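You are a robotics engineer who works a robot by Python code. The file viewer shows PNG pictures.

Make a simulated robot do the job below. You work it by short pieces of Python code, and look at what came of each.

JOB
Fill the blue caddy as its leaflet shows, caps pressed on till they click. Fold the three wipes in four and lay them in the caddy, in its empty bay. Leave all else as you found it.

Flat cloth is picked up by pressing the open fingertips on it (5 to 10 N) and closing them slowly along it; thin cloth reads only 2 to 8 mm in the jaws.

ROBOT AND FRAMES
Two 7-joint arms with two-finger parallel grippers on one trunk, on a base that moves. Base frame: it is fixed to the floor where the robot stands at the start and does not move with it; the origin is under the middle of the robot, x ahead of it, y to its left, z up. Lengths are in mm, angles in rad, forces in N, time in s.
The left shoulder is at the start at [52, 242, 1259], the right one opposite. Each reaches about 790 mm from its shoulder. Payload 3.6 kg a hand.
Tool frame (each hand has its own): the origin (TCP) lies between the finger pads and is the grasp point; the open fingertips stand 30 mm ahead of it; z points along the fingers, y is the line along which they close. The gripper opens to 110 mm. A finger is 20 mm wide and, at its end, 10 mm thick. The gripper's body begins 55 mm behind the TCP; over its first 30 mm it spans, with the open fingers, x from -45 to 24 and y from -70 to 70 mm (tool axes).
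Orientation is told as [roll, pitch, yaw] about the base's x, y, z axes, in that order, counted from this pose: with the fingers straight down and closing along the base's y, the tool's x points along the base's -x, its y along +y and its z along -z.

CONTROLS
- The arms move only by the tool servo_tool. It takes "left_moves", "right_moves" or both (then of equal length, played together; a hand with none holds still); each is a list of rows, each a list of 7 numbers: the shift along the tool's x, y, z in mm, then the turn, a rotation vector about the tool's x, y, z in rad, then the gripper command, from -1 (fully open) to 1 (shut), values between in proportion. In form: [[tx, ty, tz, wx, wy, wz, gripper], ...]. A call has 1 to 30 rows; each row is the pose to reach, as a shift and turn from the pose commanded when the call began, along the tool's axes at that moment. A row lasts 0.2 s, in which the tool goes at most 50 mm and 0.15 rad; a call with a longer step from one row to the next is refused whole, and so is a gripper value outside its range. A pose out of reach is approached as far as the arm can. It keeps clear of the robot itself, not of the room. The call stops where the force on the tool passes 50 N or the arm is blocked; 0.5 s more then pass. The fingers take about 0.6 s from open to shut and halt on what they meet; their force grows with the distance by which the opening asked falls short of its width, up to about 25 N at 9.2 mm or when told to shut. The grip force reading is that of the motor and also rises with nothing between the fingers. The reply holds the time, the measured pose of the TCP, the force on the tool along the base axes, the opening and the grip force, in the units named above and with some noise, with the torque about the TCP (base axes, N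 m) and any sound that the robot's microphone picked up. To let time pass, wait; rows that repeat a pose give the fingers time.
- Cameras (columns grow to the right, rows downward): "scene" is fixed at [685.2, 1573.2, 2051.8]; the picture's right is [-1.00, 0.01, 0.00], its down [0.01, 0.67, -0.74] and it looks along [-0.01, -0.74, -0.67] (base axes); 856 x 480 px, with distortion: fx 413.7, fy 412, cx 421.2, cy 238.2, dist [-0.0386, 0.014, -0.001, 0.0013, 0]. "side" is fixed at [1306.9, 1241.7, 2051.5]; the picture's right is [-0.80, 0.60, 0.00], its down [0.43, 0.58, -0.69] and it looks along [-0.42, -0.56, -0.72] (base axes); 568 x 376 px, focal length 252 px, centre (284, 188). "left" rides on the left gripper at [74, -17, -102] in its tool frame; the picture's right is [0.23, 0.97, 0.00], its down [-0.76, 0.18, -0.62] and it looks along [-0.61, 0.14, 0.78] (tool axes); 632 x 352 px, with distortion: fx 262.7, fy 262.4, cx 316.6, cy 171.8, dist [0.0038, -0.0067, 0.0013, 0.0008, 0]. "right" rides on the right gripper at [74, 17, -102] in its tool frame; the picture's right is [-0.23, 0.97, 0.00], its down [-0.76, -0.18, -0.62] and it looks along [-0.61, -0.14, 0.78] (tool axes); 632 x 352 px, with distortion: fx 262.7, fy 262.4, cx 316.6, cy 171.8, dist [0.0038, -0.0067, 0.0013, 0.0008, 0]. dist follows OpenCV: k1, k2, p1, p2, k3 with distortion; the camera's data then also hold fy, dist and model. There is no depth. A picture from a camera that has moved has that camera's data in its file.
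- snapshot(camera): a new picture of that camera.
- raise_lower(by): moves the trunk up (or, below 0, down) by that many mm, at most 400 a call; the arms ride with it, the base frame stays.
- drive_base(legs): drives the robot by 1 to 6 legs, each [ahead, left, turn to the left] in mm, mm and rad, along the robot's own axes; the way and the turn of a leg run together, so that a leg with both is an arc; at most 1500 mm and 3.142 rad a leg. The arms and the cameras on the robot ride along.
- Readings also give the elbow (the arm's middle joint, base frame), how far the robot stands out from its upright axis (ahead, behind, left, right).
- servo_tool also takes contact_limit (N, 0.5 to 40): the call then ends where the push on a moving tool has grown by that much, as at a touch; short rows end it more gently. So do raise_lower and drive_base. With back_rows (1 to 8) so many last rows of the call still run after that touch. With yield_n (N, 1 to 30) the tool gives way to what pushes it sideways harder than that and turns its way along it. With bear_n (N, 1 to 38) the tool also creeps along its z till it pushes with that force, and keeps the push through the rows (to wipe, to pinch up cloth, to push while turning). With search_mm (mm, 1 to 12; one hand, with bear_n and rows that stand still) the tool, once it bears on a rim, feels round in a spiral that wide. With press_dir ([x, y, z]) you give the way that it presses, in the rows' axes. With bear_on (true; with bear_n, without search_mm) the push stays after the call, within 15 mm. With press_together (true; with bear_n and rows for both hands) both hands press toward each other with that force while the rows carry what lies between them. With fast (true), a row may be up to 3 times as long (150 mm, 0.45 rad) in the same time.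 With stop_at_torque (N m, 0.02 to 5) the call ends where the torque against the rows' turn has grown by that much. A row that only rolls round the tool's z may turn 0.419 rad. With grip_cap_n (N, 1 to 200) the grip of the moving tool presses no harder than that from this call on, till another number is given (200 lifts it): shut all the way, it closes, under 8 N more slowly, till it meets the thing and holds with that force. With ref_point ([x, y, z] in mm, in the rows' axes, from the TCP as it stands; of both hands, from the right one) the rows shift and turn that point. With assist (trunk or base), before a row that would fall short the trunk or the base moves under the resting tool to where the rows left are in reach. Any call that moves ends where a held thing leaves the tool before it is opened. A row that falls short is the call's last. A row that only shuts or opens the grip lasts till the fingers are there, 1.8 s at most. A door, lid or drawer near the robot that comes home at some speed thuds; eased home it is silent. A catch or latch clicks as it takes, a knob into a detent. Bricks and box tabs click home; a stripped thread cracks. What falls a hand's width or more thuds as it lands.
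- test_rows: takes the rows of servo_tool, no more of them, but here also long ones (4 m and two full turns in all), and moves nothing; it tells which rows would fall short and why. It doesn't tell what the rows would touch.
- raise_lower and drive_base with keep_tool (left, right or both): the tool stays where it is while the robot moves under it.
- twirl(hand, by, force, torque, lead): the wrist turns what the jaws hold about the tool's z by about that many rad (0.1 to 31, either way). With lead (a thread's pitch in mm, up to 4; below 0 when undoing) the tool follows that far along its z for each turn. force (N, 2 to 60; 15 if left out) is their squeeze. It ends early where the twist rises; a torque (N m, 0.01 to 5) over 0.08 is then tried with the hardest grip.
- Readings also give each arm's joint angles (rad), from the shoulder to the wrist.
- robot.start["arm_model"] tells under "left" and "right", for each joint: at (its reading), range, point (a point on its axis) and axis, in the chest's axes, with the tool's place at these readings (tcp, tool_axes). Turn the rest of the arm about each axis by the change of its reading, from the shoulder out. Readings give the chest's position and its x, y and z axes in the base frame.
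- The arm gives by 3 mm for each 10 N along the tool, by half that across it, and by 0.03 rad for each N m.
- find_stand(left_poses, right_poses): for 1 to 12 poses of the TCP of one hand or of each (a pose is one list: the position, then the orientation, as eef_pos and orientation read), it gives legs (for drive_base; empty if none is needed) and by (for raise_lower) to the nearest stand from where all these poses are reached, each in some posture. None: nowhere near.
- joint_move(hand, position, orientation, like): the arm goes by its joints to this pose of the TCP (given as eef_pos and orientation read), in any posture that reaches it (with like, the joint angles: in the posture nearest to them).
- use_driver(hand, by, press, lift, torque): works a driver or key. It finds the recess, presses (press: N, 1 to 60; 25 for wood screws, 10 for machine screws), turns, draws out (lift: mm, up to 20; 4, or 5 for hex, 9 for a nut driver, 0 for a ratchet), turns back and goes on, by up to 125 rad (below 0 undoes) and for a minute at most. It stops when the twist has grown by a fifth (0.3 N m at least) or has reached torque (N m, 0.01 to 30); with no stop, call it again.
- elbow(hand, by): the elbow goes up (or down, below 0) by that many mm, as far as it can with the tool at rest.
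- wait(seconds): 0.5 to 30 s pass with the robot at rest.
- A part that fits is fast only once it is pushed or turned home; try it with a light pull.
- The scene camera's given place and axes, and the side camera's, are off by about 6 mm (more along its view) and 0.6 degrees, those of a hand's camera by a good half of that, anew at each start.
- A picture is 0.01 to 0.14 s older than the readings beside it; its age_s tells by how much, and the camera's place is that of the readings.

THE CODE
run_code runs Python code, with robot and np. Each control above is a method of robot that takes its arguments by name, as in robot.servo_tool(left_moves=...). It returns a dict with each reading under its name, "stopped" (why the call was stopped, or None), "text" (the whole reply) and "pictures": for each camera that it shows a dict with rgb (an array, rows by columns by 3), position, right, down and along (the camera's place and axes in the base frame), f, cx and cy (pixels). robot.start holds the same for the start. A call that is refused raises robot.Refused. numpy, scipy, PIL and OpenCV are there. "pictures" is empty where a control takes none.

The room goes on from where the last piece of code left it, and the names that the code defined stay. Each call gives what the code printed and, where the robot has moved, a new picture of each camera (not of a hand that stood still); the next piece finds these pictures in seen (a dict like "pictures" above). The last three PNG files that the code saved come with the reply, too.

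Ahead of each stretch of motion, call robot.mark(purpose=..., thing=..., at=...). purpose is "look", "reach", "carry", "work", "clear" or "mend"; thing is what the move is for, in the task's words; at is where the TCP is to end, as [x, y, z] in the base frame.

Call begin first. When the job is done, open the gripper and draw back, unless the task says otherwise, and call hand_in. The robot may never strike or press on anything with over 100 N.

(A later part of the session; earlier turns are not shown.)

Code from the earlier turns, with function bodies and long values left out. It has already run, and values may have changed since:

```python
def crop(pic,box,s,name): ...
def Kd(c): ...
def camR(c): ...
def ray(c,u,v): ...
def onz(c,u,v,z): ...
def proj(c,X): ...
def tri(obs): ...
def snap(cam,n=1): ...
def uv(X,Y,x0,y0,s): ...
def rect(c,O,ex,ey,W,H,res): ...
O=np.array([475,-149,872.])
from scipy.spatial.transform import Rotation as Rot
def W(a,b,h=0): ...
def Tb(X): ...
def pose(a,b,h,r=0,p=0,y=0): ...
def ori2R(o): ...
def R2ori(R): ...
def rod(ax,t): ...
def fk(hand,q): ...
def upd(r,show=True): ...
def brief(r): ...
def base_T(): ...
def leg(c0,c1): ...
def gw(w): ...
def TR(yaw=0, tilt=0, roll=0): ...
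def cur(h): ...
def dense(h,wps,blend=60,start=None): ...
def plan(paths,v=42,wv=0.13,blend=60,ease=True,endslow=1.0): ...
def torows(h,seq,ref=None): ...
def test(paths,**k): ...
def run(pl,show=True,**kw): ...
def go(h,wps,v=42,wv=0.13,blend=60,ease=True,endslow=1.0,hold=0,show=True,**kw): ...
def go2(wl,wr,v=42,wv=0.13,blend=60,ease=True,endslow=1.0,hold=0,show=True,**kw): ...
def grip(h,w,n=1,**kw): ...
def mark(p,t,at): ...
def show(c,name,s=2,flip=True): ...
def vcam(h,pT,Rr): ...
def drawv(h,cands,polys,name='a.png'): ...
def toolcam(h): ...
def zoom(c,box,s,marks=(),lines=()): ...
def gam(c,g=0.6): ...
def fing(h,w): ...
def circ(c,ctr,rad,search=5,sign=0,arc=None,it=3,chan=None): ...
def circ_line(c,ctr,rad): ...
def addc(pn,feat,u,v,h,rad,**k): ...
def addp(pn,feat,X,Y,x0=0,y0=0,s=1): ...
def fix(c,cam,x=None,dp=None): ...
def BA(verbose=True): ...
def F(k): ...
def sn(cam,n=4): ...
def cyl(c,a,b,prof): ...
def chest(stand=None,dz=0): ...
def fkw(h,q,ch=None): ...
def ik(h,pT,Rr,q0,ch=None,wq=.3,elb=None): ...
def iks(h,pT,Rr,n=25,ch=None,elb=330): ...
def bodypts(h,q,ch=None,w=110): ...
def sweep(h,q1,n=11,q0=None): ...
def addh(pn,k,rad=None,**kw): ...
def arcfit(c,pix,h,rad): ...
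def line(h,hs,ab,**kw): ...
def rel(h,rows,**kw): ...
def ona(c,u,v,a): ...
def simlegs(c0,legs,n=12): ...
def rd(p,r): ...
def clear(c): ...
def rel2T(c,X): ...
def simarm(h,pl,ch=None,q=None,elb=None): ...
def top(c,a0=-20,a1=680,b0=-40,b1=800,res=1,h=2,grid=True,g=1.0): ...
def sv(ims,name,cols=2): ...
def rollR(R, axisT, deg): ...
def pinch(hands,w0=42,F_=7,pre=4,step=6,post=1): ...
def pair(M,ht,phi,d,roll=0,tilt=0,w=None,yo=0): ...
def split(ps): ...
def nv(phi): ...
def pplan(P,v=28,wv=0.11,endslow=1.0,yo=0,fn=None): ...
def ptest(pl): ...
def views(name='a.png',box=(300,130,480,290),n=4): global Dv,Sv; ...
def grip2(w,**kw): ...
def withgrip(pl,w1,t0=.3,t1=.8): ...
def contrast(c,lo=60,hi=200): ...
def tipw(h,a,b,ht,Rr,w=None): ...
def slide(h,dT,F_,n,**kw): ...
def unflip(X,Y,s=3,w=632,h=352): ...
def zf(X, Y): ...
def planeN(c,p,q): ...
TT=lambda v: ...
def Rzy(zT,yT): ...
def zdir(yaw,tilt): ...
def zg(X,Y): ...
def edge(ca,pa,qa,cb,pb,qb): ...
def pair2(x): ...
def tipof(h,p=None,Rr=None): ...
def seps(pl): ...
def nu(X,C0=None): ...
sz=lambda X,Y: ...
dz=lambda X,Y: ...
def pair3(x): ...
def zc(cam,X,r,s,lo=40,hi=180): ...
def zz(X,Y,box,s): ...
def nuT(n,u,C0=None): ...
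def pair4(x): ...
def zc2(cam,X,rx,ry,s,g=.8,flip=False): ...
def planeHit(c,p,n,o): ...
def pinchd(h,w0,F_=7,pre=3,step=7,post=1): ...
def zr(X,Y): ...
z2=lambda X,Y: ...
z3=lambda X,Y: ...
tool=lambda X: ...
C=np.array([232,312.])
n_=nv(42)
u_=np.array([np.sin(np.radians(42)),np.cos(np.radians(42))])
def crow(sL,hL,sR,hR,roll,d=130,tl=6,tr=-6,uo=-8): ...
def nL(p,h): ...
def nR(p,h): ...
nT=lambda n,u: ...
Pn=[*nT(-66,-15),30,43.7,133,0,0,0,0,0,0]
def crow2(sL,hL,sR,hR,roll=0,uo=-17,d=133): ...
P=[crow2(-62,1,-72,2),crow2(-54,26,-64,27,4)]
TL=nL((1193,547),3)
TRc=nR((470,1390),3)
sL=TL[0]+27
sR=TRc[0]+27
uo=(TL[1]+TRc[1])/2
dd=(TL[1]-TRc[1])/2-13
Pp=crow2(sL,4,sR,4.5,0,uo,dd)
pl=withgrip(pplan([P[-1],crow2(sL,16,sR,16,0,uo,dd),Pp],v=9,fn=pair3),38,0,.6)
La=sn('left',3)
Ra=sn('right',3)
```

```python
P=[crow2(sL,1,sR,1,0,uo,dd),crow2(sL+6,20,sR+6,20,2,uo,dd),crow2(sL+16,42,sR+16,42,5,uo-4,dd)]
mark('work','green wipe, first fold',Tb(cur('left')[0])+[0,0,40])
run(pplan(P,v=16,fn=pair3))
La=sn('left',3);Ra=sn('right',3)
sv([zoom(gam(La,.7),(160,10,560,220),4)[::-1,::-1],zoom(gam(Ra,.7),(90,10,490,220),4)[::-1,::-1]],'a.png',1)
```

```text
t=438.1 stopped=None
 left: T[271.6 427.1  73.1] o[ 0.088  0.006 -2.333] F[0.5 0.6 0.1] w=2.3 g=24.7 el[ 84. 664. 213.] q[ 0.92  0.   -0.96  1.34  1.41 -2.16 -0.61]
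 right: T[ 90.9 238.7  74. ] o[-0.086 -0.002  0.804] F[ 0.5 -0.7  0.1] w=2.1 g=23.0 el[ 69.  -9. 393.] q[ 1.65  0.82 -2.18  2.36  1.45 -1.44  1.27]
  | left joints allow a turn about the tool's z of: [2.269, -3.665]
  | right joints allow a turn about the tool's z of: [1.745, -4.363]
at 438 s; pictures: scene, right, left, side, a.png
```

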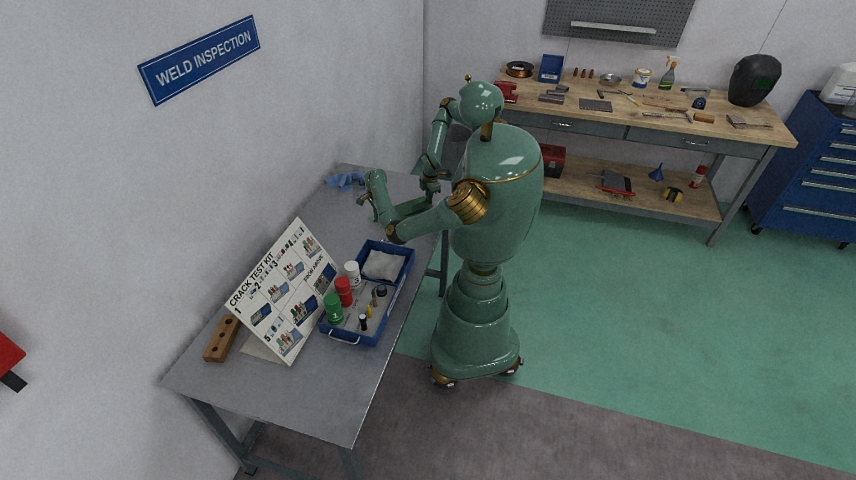

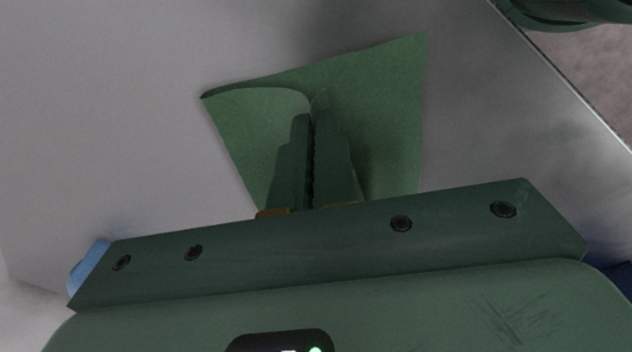

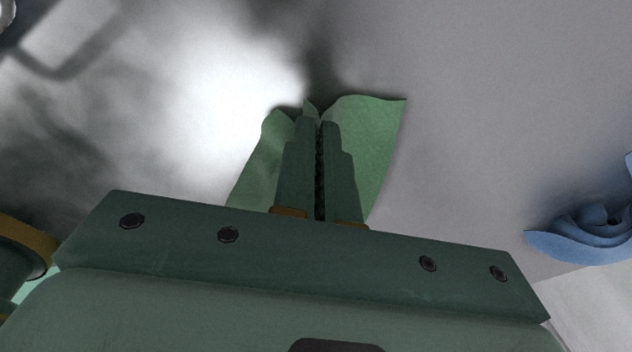

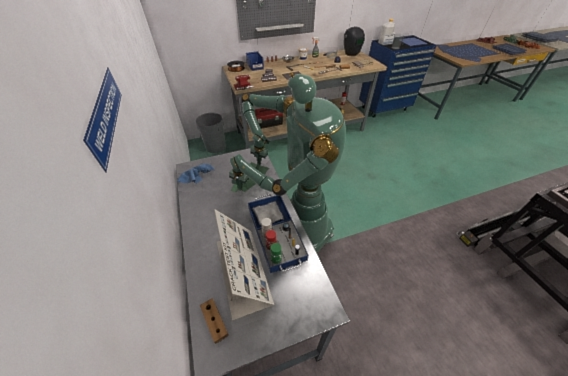

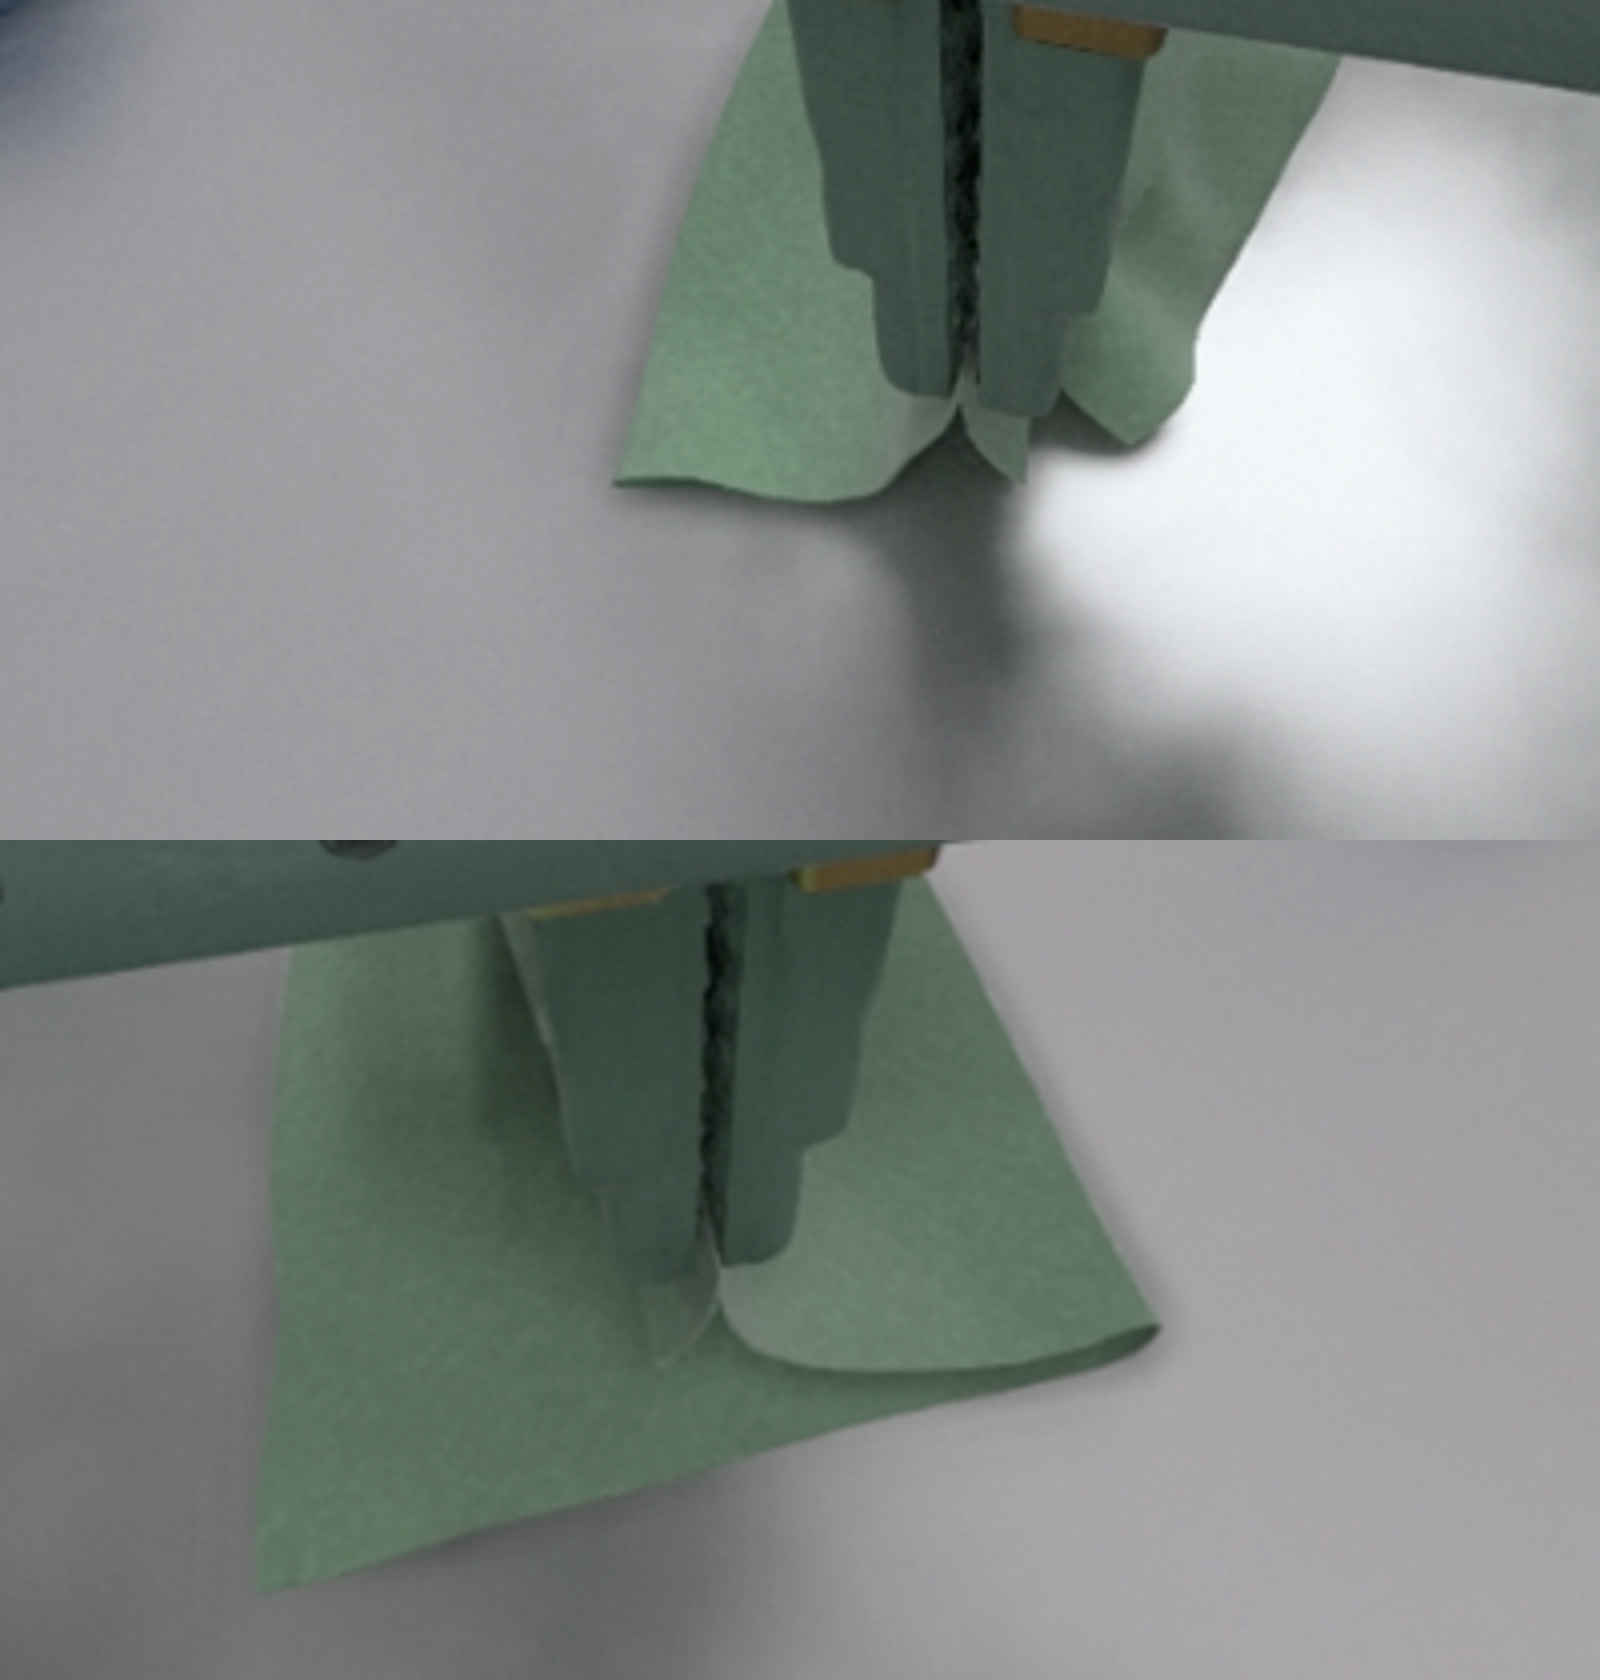

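```python
Pb=crow2(sL,1.5,sR,12,0,uo,dd)
mark('mend','green wipe, top left corner',Tb(cur('left')[0])-[0,0,40])
run(pplan([P[-1],crow2(sL+5,16,sR+5,22,2,uo,dd),Pb],v=16,fn=pair3),show=False)
rel('left',[(0,0,0,gw(w)) for w in (10,20,30,38)],bear_n=3)
Rl=cur('left')[1];ul=uo+dd
go('left',[tipw('left',*nT(sL,ul),13,Rl,38),tipw('left',*nT(sL,ul+10),13,Rl,38)],v=10,blend=5,show=False)
La=sn('left',3)
sv([zoom(gam(La,.7),(160,10,560,220),4)[::-1,::-1]],'a.png',1)
```

```text
t=441.1 stopped=None
 left: T[264.2 439.3  33.8] o[ 0.    -0.003 -2.341] F[0.1 1.1 3.2] w=37.6 g=0.1 el[ 77. 661. 206.] q[ 0.89 -0.   -0.99  1.23  1.39 -2.12 -0.68]
 right: T[ 83.7 252.4  47. ] o[0.  0.  0.8] F[ 0.2 -0.8  0.6] w=2.1 g=23.3 el[ 72.  -4. 371.] q[ 1.56  0.8  -2.17  2.28  1.42 -1.34  1.2 ]
  | left joints allow a turn about the tool's z of: [2.269, -3.665]
at 442 s; pictures: scene, right, left, side, a.png
```

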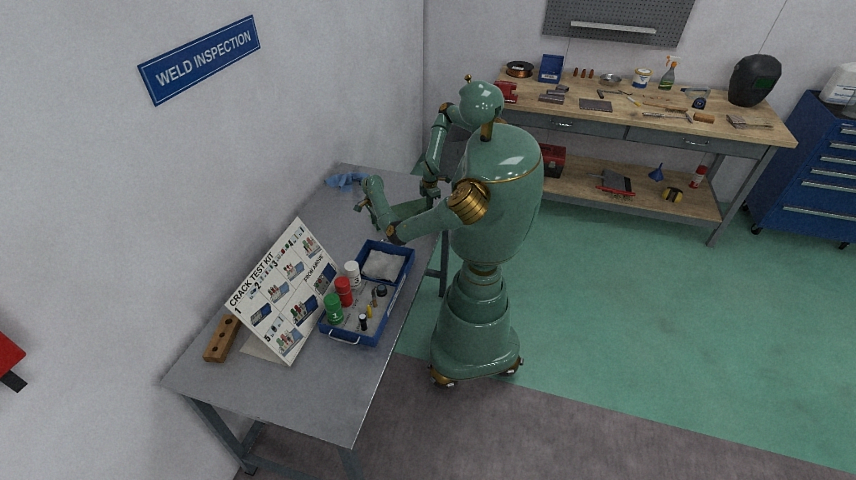

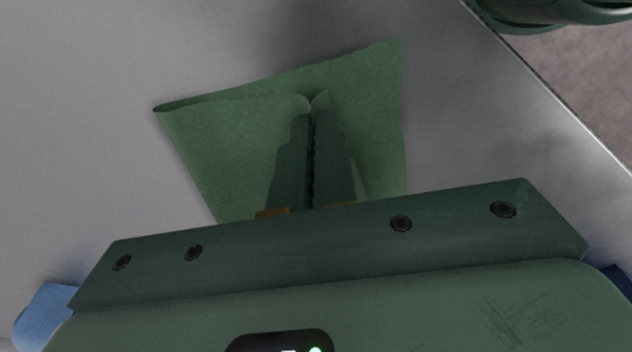

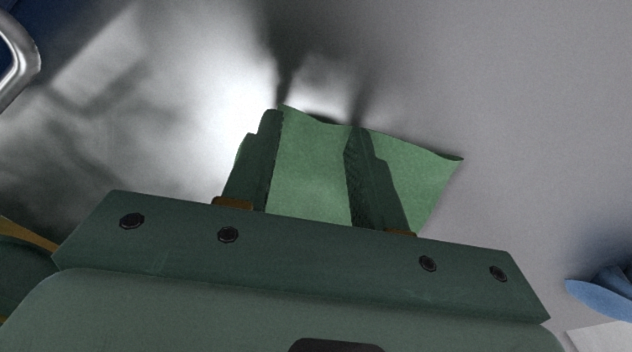

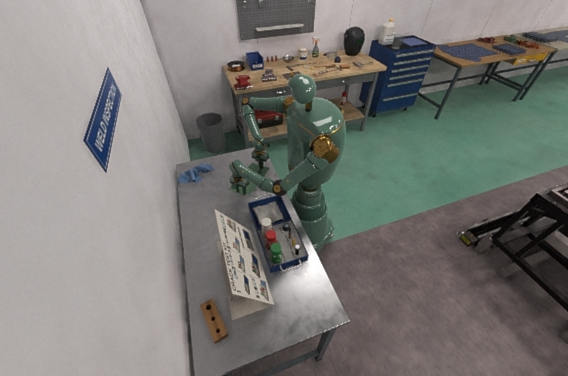

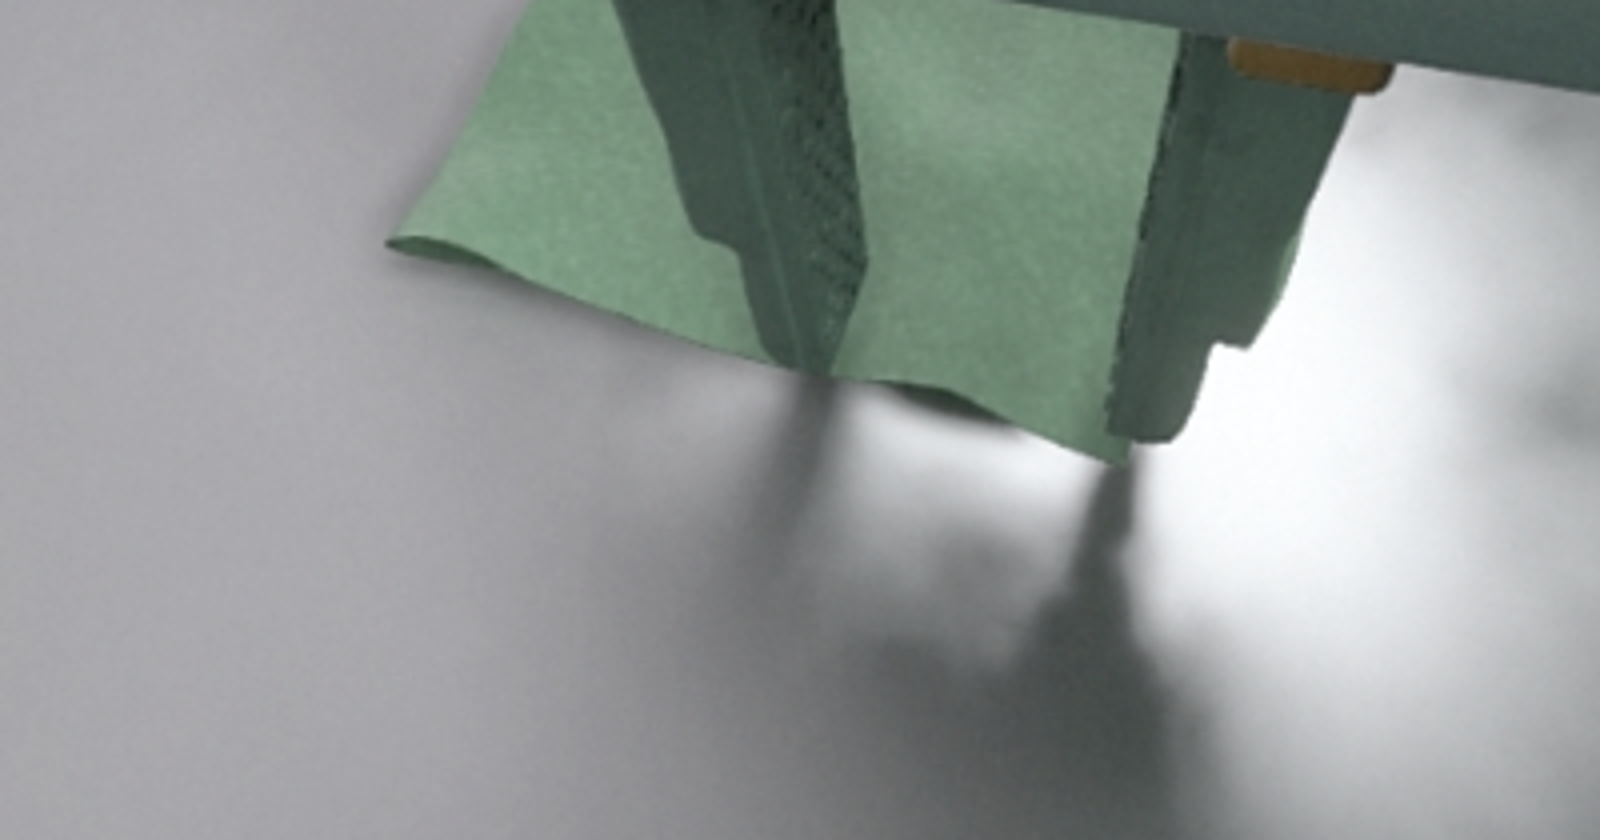

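```python
print('TL',nL((1128,465),2),'side',nL((800,372),2),'bottom edge',nL((1298,235),2),nL((1275,300),2),nL((1250,348),2),nL((1395,65),2),'fold',nL((385,243),5));print(nu(tipof('left'),C),nu(tipof('right'),C))
Sv=sn('scene',6);Dv=sn('side',6)
sv([top(Sv,150,380,340,540,.28,h=2,g=.7),top(Dv,150,380,340,540,.28,h=2,g=.7)],'b.png')
```

```text
TL [-86. 132.   2.] side [-35. 126.   2.] bottom edge [-110.   85.    2.] [-106.   99.    2.] [-103.  109.    2.] [-129.   39.    2.] fold [ 38. 118.   5.]
[-61. 126.  13.] [ -70. -143.   12.]
at 442 s; pictures: b.png
```

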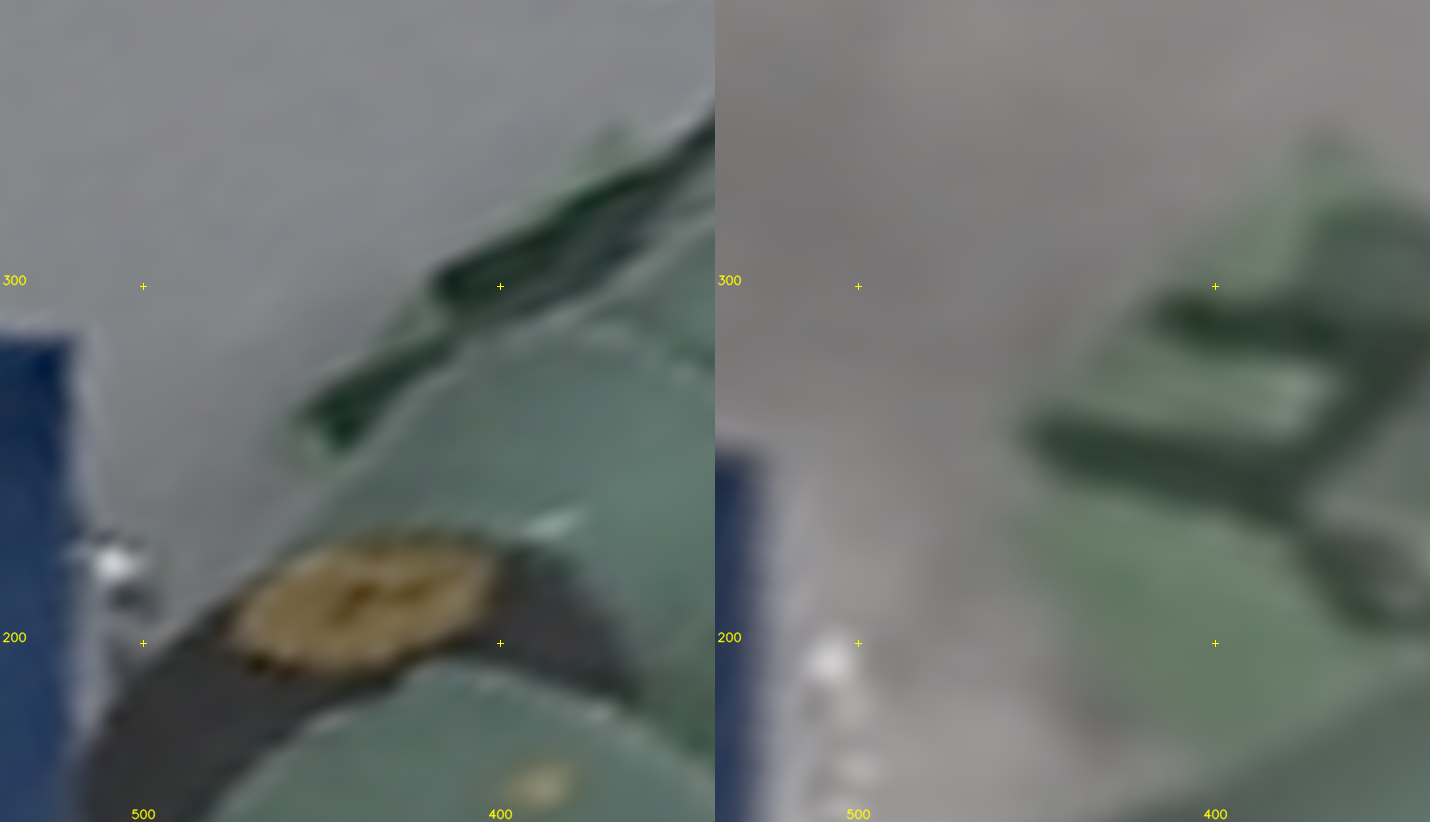

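```python
print(C,n_,u_)
print(tipof('left'),tipof('right'))
```

```text
[232. 312.] [ 0.74314483 -0.66913061] [0.66913061 0.74314483]
[270.8812265  446.68191137  12.500195  ] [ 84.06734236 252.34048813  12.4       ]
at 442 s; pictures: none, as the robot has not moved
```

```python
views('a.png')
La=sn('left');Ra=sn('right')
fl=lambda im:im[::-1,::-1].copy()
sv([fl(zoom(La,(0,0,632,352),3))],'b.png')
sv([fl(zoom(Ra,(0,0,632,352),3))],'c.png')
```

```text
at 442 s; pictures: a.png, b.png, c.png
```

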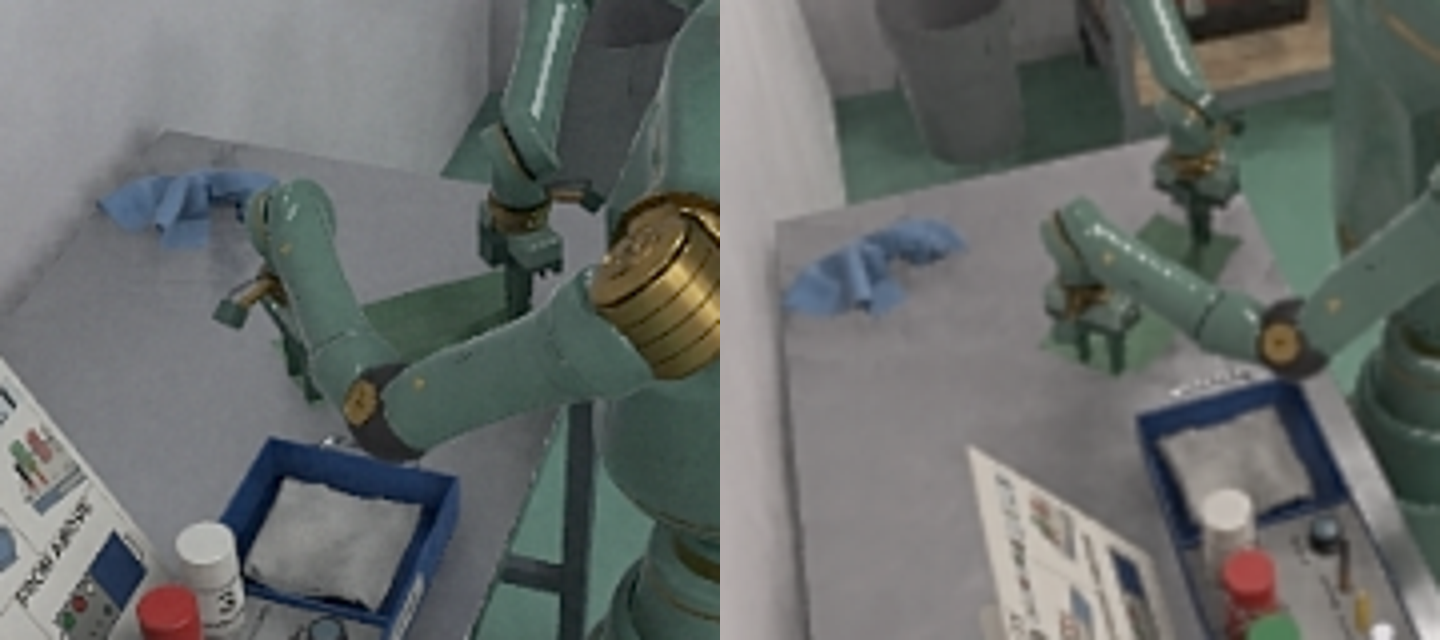

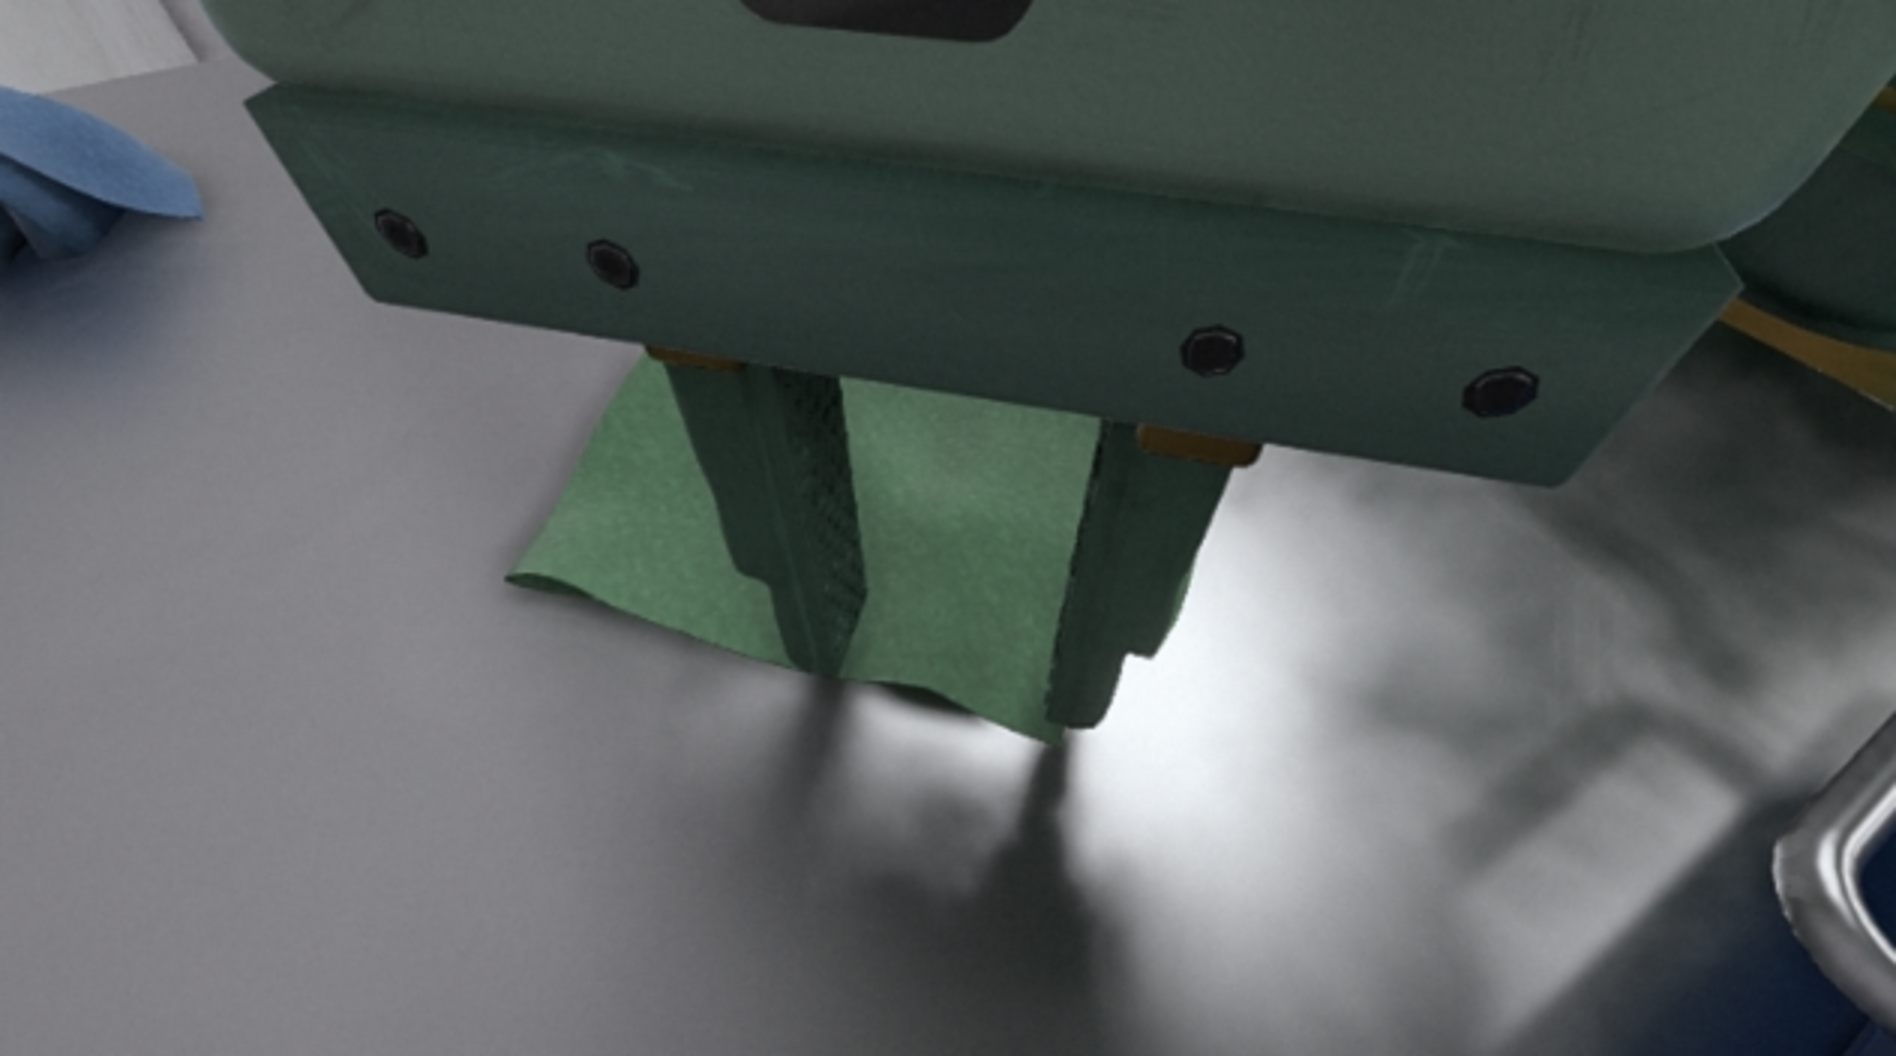

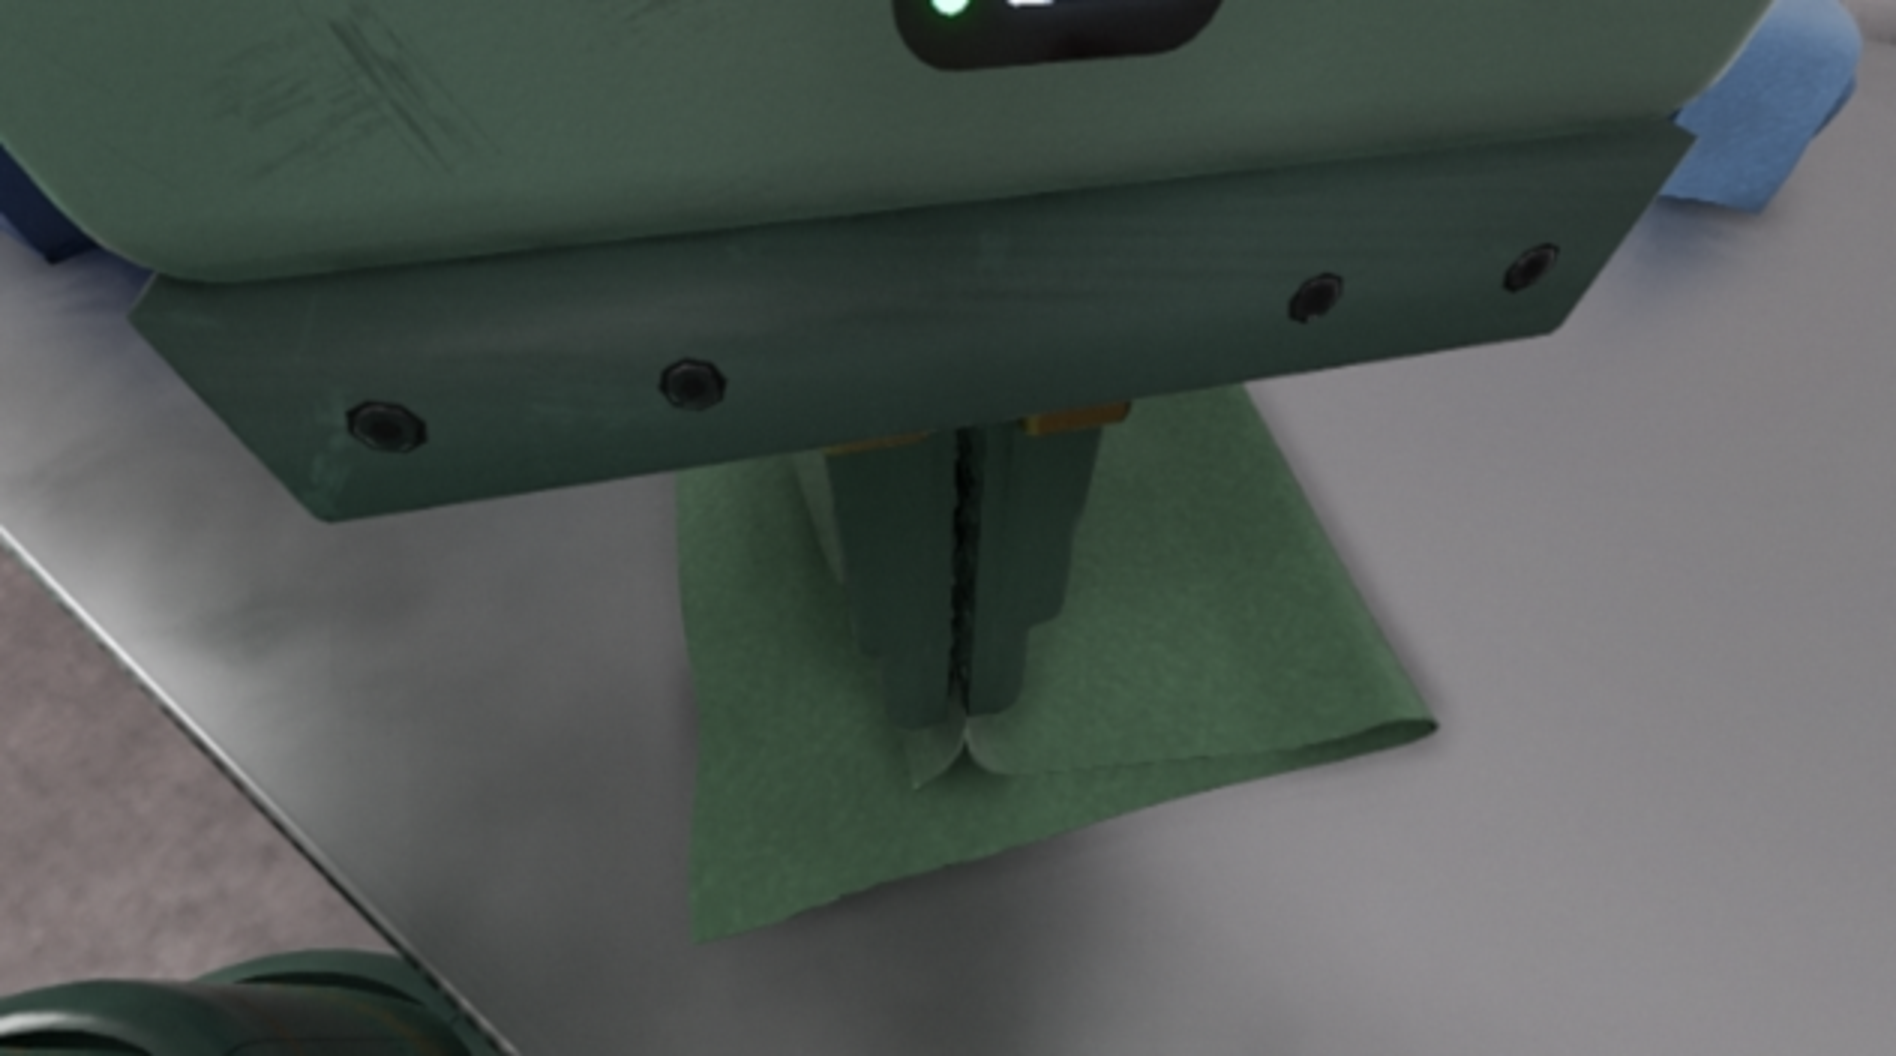

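```python
Rl=cur('left')[1]
p=nT(-61,125)
mark('reach','green wipe',(*p,34))
r=go('left',[tipw('left',*p,4,Rl,38)],v=10,show=False)
mark('work','green wipe',(*p,30))
r=pinch(['left'],w0=38,F_=7.5,pre=3,step=8,post=1)
print(nu(tipof('left')),nu(tipof('right')))
```

```text
t=446.1 stopped=None
 left: T[270.7 444.9  33.7] o[ 0.    -0.009 -2.341] F[-0.3  0.2  7.9] w=2.1 g=24.8 el[ 80. 663. 208.] q[ 0.9   0.   -0.98  1.21  1.39 -2.11 -0.71]
 right: T[ 83.7 252.3  47. ] o[0.  0.  0.8] F[ 0.3 -0.5  0.6] w=2.1 g=22.7 el[ 72.  -4. 371.] q[ 1.56  0.8  -2.17  2.28  1.42 -1.34  1.2 ]
  | left joints allow a turn about the tool's z of: [2.269, -3.84]
[-60. 124.   0.] [ -70. -144.   12.]
at 446 s; pictures: scene, left, side
```

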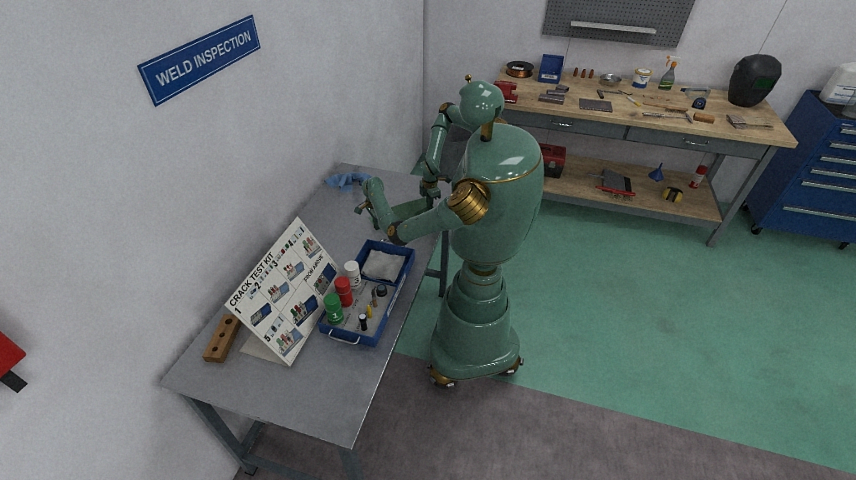

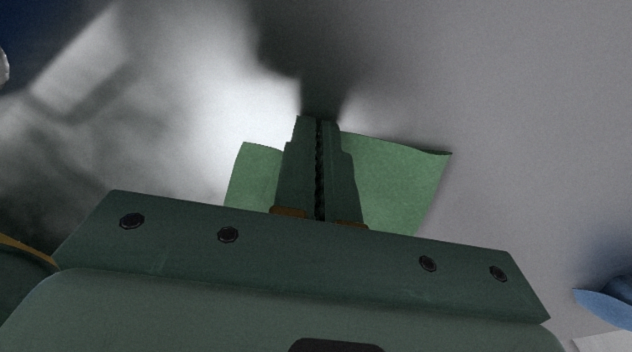

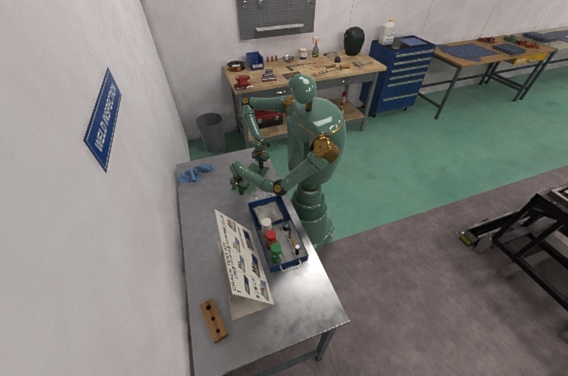

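```python
La=sn('left')
print('BL',nu(Tb(onz(La,243,142,O[2]+2))),'foldL',nu(Tb(onz(La,451,153,O[2]+4))))
print('BR',nu(Tb(onz(Ra,*unflip(695,942),O[2]+1))),'foldR',nu(Tb(onz(Ra,*unflip(1436,724),O[2]+4))), 'TR',nu(Tb(onz(Ra,*unflip(915,788),O[2]+6))))
P=[crow2(-60,0,-70,12,0,-10,134),crow2(-55,20,-63,27,0,-11,133.5),crow2(-42,52,-46,56,0,-13,133)]
x0=pair3(np.array(P[0]));print([np.round(x[0],1) for x in x0],Tb(cur('left')[0]),Tb(cur('right')[0]))
print([np.degrees(Rot.from_matrix(x[1].T@cur(h)[1]).magnitude()) for x,h in zip(x0,('left','right'))])
```

```text
BL [-102.  108.    2.] foldL [ 21. 125.   4.]
BR [-121. -173.    1.] foldR [  22. -172.    4.] TR [ -80. -159.    6.]
[array([270.3, 444.2,  33.3]), array([ 83.7, 251.9,  46.5])] [270.69806587 444.93950952  33.7       ] [ 83.6556893  252.31721235  47.        ]
[np.float64(0.5167744527671936), np.float64(6.660348846074231e-05)]
at 446 s; pictures: none, as the robot has not moved
```

```python
mark('work','green wipe',(*nT(-42,120),82))
pl=pplan(P,v=18,fn=pair3);print(seps(pl));r=run(pl)
La=sn('left');Ra=sn('right')
sv([fl(zoom(La,(160,10,560,220),4)),fl(zoom(Ra,(90,10,490,220),4))],'b.png',1)
views('a.png')
```

```text
[268. 267. 266. 266. 266.]
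t=447.5 stopped=None
 left: T[280.3 430.1  82.1] o[-0.004  0.005 -2.322] F[ 0.3  0.5 -0.1] w=2.1 g=25.1 el[ 96. 649. 231.] q[ 0.99 -0.04 -0.96  1.22  1.51 -2.26 -0.57]
 right: T[100.1 234.3  90.2] o[-0.005  0.002  0.82 ] F[ 0.4 -0.5  0.2] w=2.1 g=23.8 el[ 56. -22. 404.] q[ 1.7   0.88 -2.14  2.33  1.58 -1.39  1.08]
  | left joints allow a turn about the tool's z of: [2.443, -3.665]
  | right joints allow a turn about the tool's z of: [1.92, -4.014]
at 448 s; pictures: scene, right, left, side, b.png, a.png
```

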